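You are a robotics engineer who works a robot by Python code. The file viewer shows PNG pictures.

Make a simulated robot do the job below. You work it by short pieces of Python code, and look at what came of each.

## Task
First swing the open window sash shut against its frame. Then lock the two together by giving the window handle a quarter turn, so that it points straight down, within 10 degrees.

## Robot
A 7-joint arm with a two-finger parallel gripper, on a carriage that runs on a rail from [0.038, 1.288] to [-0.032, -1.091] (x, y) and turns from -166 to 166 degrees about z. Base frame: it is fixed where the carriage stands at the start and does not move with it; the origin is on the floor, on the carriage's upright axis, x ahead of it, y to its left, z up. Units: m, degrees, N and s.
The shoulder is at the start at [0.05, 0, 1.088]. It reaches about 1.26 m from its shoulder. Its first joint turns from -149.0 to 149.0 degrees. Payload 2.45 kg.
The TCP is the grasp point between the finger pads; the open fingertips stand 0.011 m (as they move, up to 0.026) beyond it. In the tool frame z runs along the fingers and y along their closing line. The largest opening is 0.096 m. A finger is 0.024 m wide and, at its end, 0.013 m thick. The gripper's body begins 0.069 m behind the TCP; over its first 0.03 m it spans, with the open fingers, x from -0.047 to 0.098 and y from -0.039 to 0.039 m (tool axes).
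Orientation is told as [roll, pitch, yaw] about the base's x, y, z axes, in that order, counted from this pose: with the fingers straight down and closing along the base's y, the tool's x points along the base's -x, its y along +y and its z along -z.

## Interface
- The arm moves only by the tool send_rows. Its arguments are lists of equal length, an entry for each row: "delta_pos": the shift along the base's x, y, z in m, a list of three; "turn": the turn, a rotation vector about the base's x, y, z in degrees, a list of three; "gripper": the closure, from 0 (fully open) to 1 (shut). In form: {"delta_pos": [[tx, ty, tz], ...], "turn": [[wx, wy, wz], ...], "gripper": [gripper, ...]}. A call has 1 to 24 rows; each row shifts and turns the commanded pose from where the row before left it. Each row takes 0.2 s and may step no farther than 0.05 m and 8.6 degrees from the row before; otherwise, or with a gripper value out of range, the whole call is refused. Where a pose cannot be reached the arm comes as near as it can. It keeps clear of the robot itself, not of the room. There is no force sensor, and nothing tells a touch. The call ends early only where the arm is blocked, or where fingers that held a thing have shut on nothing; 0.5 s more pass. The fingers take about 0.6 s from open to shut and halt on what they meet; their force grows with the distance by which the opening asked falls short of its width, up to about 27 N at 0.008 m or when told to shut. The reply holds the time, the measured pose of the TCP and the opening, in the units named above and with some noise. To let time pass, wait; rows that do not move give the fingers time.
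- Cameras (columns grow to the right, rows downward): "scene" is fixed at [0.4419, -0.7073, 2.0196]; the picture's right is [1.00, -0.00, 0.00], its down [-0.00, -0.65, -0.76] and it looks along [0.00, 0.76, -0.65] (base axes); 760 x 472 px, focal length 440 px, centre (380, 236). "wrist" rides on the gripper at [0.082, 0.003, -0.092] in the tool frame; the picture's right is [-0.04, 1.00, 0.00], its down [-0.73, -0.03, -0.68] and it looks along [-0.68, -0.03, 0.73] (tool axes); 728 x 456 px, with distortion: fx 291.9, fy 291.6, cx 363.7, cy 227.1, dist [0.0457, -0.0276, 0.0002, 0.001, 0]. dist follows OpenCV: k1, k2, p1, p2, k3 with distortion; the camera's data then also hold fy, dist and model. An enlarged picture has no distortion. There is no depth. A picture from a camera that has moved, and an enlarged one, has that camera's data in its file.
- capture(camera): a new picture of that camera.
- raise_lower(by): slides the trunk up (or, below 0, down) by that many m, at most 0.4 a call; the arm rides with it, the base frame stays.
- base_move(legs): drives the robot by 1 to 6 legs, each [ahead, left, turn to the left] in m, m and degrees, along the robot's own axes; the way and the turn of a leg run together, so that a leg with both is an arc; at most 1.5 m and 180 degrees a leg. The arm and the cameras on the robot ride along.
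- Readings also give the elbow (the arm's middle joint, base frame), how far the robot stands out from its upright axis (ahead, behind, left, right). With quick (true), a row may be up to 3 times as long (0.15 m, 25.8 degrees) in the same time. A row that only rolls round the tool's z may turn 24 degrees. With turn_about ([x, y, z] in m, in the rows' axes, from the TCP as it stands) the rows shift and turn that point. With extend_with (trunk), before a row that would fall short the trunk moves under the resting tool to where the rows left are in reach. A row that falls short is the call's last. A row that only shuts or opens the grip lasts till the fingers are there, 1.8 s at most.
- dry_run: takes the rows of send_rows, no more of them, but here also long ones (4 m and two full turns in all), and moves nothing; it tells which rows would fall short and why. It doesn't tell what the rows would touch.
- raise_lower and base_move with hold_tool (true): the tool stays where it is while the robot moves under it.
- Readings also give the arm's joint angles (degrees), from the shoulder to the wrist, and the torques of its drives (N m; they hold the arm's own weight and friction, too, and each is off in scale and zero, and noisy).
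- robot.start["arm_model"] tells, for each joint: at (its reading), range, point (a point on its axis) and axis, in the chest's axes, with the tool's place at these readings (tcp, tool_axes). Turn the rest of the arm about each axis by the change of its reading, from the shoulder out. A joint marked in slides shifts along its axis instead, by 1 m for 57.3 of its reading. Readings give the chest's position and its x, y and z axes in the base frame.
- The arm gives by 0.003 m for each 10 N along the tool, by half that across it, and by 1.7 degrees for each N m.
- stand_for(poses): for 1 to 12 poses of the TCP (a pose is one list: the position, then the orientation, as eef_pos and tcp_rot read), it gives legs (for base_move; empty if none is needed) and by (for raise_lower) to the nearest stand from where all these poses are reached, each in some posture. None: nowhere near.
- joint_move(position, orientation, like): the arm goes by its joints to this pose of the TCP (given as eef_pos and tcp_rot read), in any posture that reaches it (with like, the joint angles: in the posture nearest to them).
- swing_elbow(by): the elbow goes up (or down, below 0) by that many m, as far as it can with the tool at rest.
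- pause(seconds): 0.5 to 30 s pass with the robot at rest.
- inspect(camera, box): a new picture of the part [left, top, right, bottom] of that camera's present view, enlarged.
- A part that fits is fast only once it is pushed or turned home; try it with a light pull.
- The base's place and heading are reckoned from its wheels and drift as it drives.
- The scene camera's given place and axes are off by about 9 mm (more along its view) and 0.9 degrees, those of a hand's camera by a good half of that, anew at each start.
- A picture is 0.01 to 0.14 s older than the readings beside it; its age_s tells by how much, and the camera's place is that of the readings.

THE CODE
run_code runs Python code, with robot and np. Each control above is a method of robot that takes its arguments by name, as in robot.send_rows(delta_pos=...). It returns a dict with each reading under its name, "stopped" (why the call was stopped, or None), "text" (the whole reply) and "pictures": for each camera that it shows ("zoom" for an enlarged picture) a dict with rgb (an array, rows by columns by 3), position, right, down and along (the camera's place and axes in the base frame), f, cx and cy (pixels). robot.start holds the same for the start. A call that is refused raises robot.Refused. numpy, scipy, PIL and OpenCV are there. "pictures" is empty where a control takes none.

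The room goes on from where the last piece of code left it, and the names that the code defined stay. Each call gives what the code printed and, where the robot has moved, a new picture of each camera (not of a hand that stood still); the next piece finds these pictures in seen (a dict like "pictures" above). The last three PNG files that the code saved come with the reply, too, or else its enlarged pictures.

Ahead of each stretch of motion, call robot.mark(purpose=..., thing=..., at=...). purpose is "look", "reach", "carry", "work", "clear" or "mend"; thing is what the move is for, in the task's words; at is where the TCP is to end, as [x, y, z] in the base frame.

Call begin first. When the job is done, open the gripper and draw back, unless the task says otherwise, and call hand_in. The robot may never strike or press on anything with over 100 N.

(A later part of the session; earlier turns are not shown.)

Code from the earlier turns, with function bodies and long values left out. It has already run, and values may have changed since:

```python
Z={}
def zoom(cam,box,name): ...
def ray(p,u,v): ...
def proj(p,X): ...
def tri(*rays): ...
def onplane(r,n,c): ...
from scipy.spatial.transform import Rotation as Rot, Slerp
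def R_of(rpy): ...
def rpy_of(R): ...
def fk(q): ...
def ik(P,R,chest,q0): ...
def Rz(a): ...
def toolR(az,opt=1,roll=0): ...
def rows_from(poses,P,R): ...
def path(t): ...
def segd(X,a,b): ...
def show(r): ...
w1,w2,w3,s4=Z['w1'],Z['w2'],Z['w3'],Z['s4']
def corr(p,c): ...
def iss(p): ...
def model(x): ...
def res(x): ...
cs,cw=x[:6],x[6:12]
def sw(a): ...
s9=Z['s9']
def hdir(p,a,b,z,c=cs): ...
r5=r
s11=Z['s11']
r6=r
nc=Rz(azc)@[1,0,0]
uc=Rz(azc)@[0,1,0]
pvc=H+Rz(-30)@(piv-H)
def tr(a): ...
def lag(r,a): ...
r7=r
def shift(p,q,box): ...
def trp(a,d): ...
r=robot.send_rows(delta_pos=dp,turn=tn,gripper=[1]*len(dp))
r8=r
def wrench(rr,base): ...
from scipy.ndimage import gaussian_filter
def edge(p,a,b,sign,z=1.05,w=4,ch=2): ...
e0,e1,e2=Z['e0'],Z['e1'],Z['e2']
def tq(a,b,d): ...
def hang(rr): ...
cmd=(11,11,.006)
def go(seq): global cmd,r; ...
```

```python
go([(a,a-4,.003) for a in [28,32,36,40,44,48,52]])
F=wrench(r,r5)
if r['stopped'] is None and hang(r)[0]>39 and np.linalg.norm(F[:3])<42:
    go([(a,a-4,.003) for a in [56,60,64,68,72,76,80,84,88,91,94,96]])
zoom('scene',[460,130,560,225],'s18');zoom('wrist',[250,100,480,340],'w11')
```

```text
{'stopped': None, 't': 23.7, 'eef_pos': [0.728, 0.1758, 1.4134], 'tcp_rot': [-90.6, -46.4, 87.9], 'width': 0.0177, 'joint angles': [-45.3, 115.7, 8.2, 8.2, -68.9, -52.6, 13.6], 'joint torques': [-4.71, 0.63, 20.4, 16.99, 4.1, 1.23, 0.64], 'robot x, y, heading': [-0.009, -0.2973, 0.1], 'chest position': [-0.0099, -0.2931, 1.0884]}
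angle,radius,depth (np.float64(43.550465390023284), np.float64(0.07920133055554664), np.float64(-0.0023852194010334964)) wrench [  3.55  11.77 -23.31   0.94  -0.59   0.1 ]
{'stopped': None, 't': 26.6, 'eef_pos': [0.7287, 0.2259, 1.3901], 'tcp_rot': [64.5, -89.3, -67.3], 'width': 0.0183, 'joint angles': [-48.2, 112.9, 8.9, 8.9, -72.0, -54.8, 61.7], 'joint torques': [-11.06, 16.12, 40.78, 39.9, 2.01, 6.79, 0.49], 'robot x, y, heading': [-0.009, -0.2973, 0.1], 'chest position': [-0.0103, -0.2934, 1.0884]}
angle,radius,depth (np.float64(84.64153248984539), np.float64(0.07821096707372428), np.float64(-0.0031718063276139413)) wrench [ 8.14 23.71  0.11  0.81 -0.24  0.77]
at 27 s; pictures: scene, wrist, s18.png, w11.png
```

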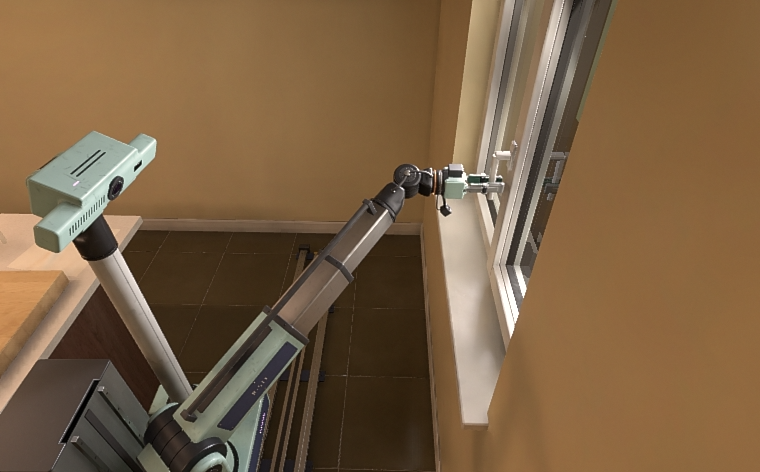

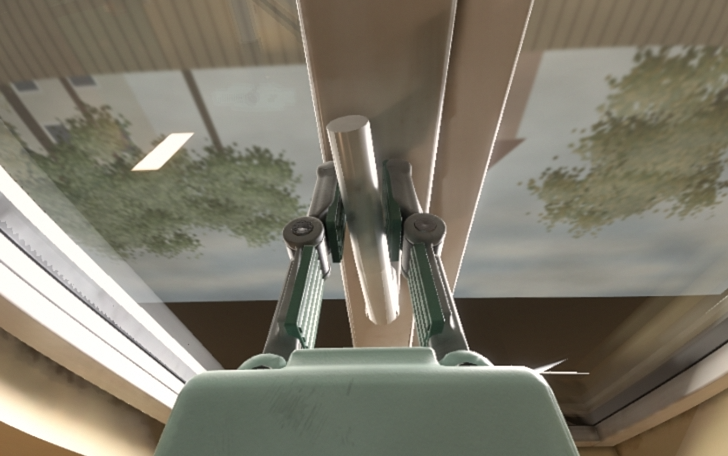

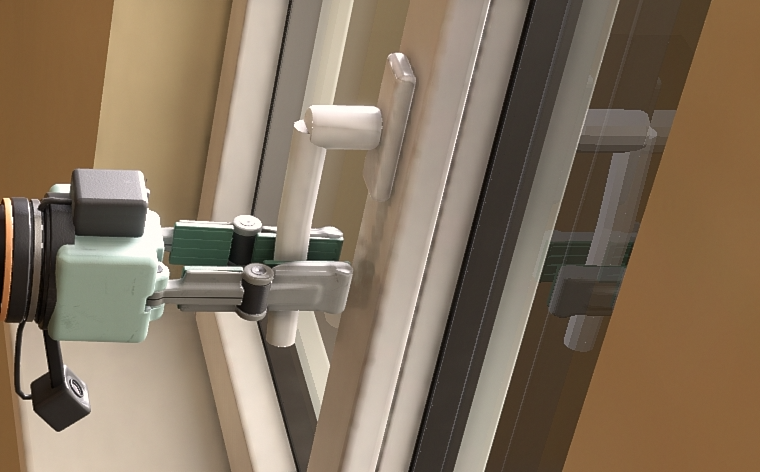

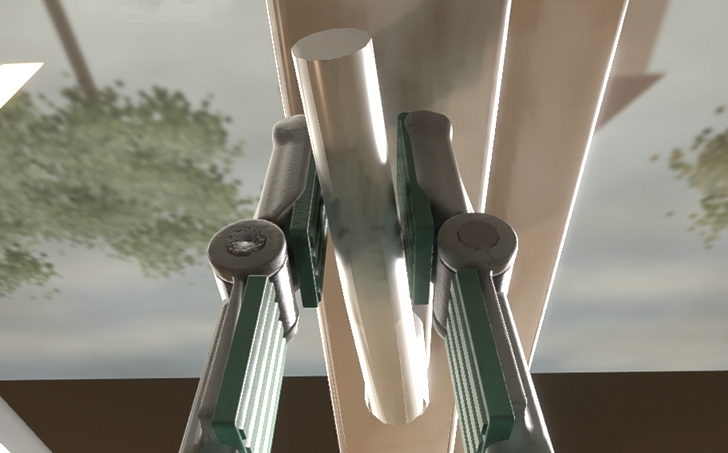

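```python
go([(98,93.5,.003),(100,94.5,.002),(101.2,95,.002)])
a_=hang(r)[0]
if a_>86:
    robot.mark(purpose='work',thing='window handle',at=tq(90,90,-.009)[0].tolist())
    go([(97,93,.001),(92,91,-.002),(90,90,-.006),(90,90,-.009)])
a=zoom('scene',[450,220,550,320],'s19');b=zoom('scene',[460,120,560,205],'s20');zoom('wrist',[250,100,480,340],'w12')
print('corner px',shift(s11,a,(340,170,440,260)));print('plate px',shift(Z['s10'],b,(380,105,430,170)))
```

```text
{'stopped': None, 't': 27.6, 'eef_pos': [0.7298, 0.2341, 1.3901], 'tcp_rot': [82.2, -85.8, -85.0], 'width': 0.0176, 'joint angles': [-48.6, 112.8, 9.1, 9.1, -72.2, -55.3, 65.3], 'joint torques': [-13.14, 17.8, 41.38, 41.31, 1.27, 7.46, 0.41], 'robot x, y, heading': [-0.009, -0.2973, 0.1], 'chest position': [-0.0099, -0.2933, 1.0884]}
angle,radius,depth (np.float64(90.68070030412301), np.float64(0.07787467466254208), np.float64(-0.0023155536829805377)) wrench [ 6.29 25.73  1.81  0.69 -0.92  0.53]
{'stopped': None, 't': 28.7, 'eef_pos': [0.7276, 0.2326, 1.3892], 'tcp_rot': [13.3, -89.6, -15.0], 'width': 0.016, 'joint angles': [-48.4, 113.2, 8.9, 8.9, -71.5, -54.1, 60.7], 'joint torques': [-3.96, 21.86, 7.51, 3.2, 0.01, 0.66, -0.36], 'robot x, y, heading': [-0.009, -0.297, 0.1], 'chest position': [-0.0078, -0.2897, 1.0875]}
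angle,radius,depth (np.float64(89.53488888269808), np.float64(0.0787717743151396), np.float64(-0.004470086009115496)) wrench [-14.89  -3.88  -4.85  -0.03   0.04   0.69]
corner px (-2.11, 0, 0.994)
plate px (-3.31, 0, 0.943)
at 29 s; pictures: scene, wrist, s19.png, s20.png, w12.png
```

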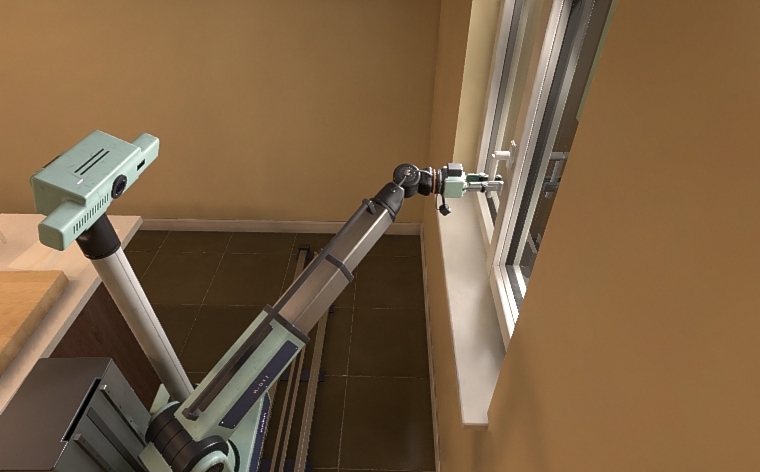

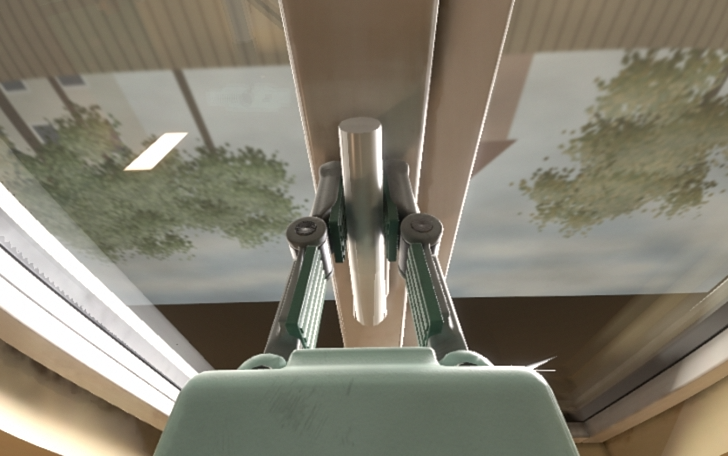

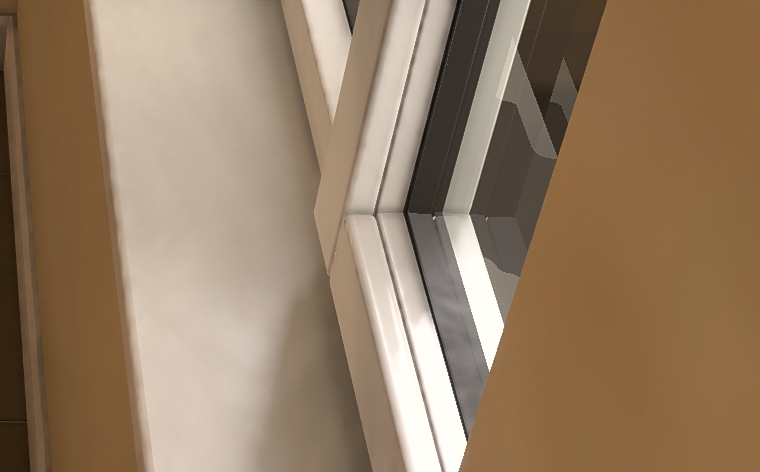

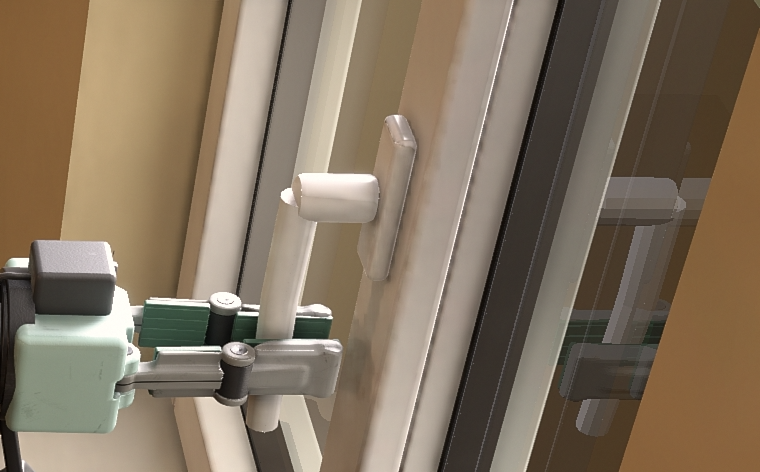

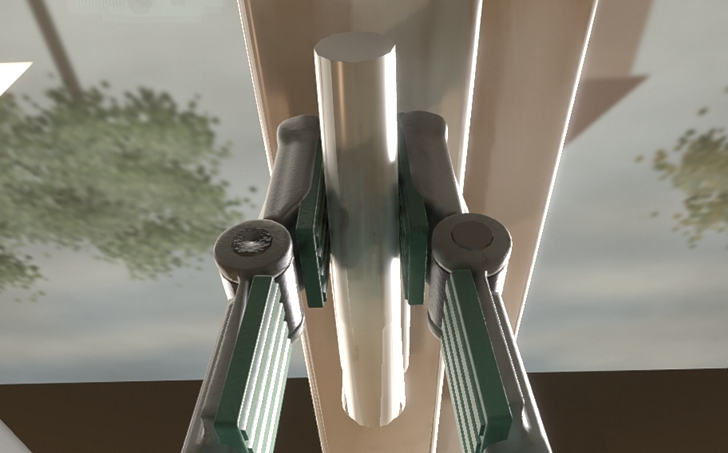

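```python
seq=[(90,90,-.004),(90,90,0),(90,90,0),(90,90,-.015),(90,90,-.045),(90,90,-.085),(90,90,-.125),(90,90,-.15),(90,90,-.16)]
g=[1,1,.45,.35,.25,.15,.05,0,0]
dp,tn=rows_from([tq(*c) for c in seq],*tq(*cmd))
robot.mark(purpose='clear',thing='window handle',at=tq(*seq[-1])[0].tolist())
r=robot.send_rows(delta_pos=dp,turn=[[0,0,0]]*len(dp),gripper=g);cmd=seq[-1];show(r)
a=zoom('scene',[450,220,550,320],'s21');b=zoom('scene',[460,120,560,205],'s22');zoom('wrist',[270,0,450,190],'w13')
print('corner px',shift(s11,a,(340,170,440,260)));print('plate px',shift(Z['s10'],b,(380,105,430,170)));print('sash dir',edge(a,(371,462),(334,292),1))
```

```text
{'stopped': None, 't': 31.3, 'eef_pos': [0.5722, 0.2383, 1.3864], 'tcp_rot': [4.8, -89.5, -6.4], 'width': 0.096, 'joint angles': [-59.7, 115.9, 6.5, 6.5, -76.2, -64.7, 60.9], 'joint torques': [1.45, 21.58, 16.04, 13.09, -1.16, 0.98, -0.23], 'robot x, y, heading': [-0.009, -0.2972, 0.1], 'chest position': [-0.0074, -0.2892, 1.0872]}
corner px (-0.86, 0, 0.992)
plate px (-1.32, 0, 0.95)
sash dir (np.float64(-1.849), 166, np.float64(0.06))
at 31 s; pictures: scene, wrist, s21.png, s22.png, w13.png
```

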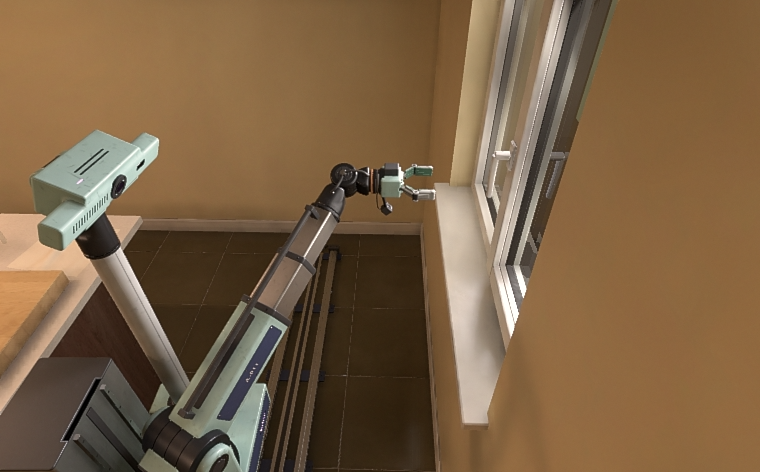

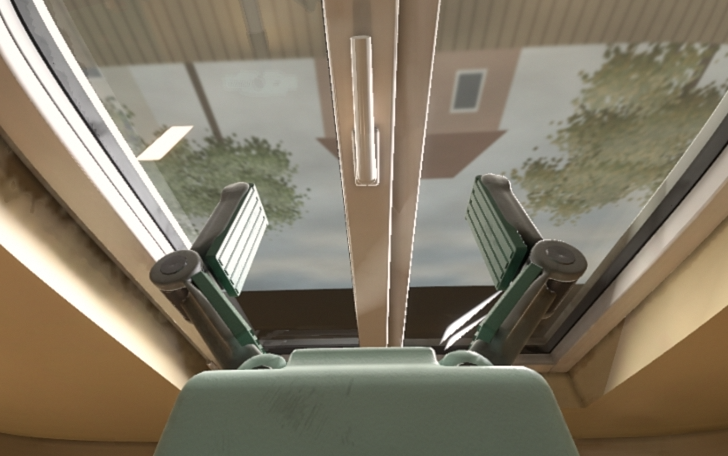

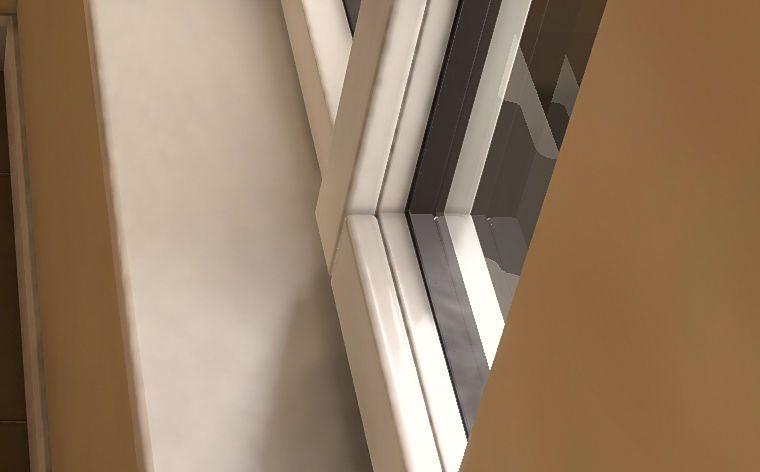

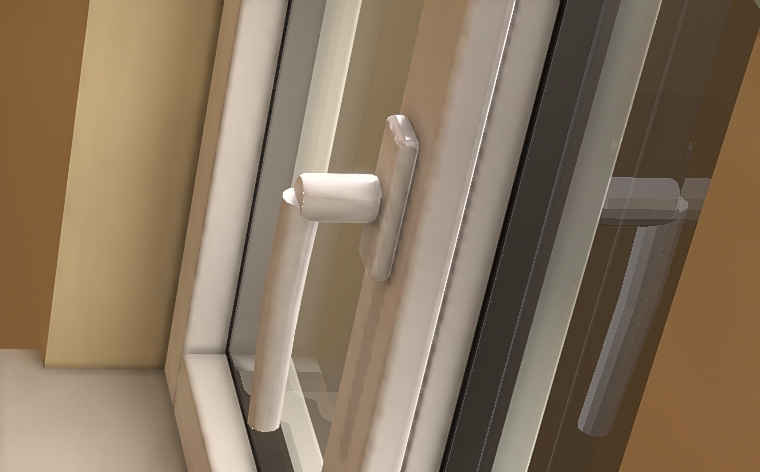

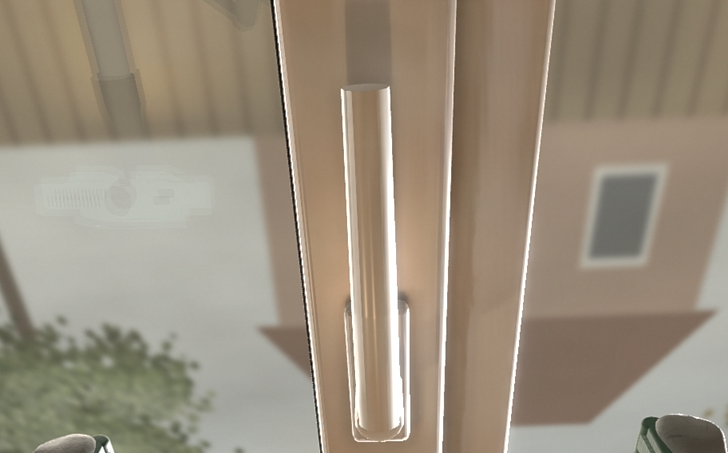

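```python
q=corr(Z['w13'],cw)
T=onplane(ray(q,366,88),nc,nc@pvc);N=onplane(ray(q,379,420),nc,nc@pvc);v=T-N
print(T,N,'deg from straight down',np.degrees(np.arctan2(v@uc,-v[2])))
```

```text
[0.7321 0.2327 1.3485] [0.7321 0.2326 1.4698] deg from straight down 0.031220570328267184
at 31 s; pictures: none, as the robot has not moved
```

Request:
hand_in()

```text
Handed in.
```

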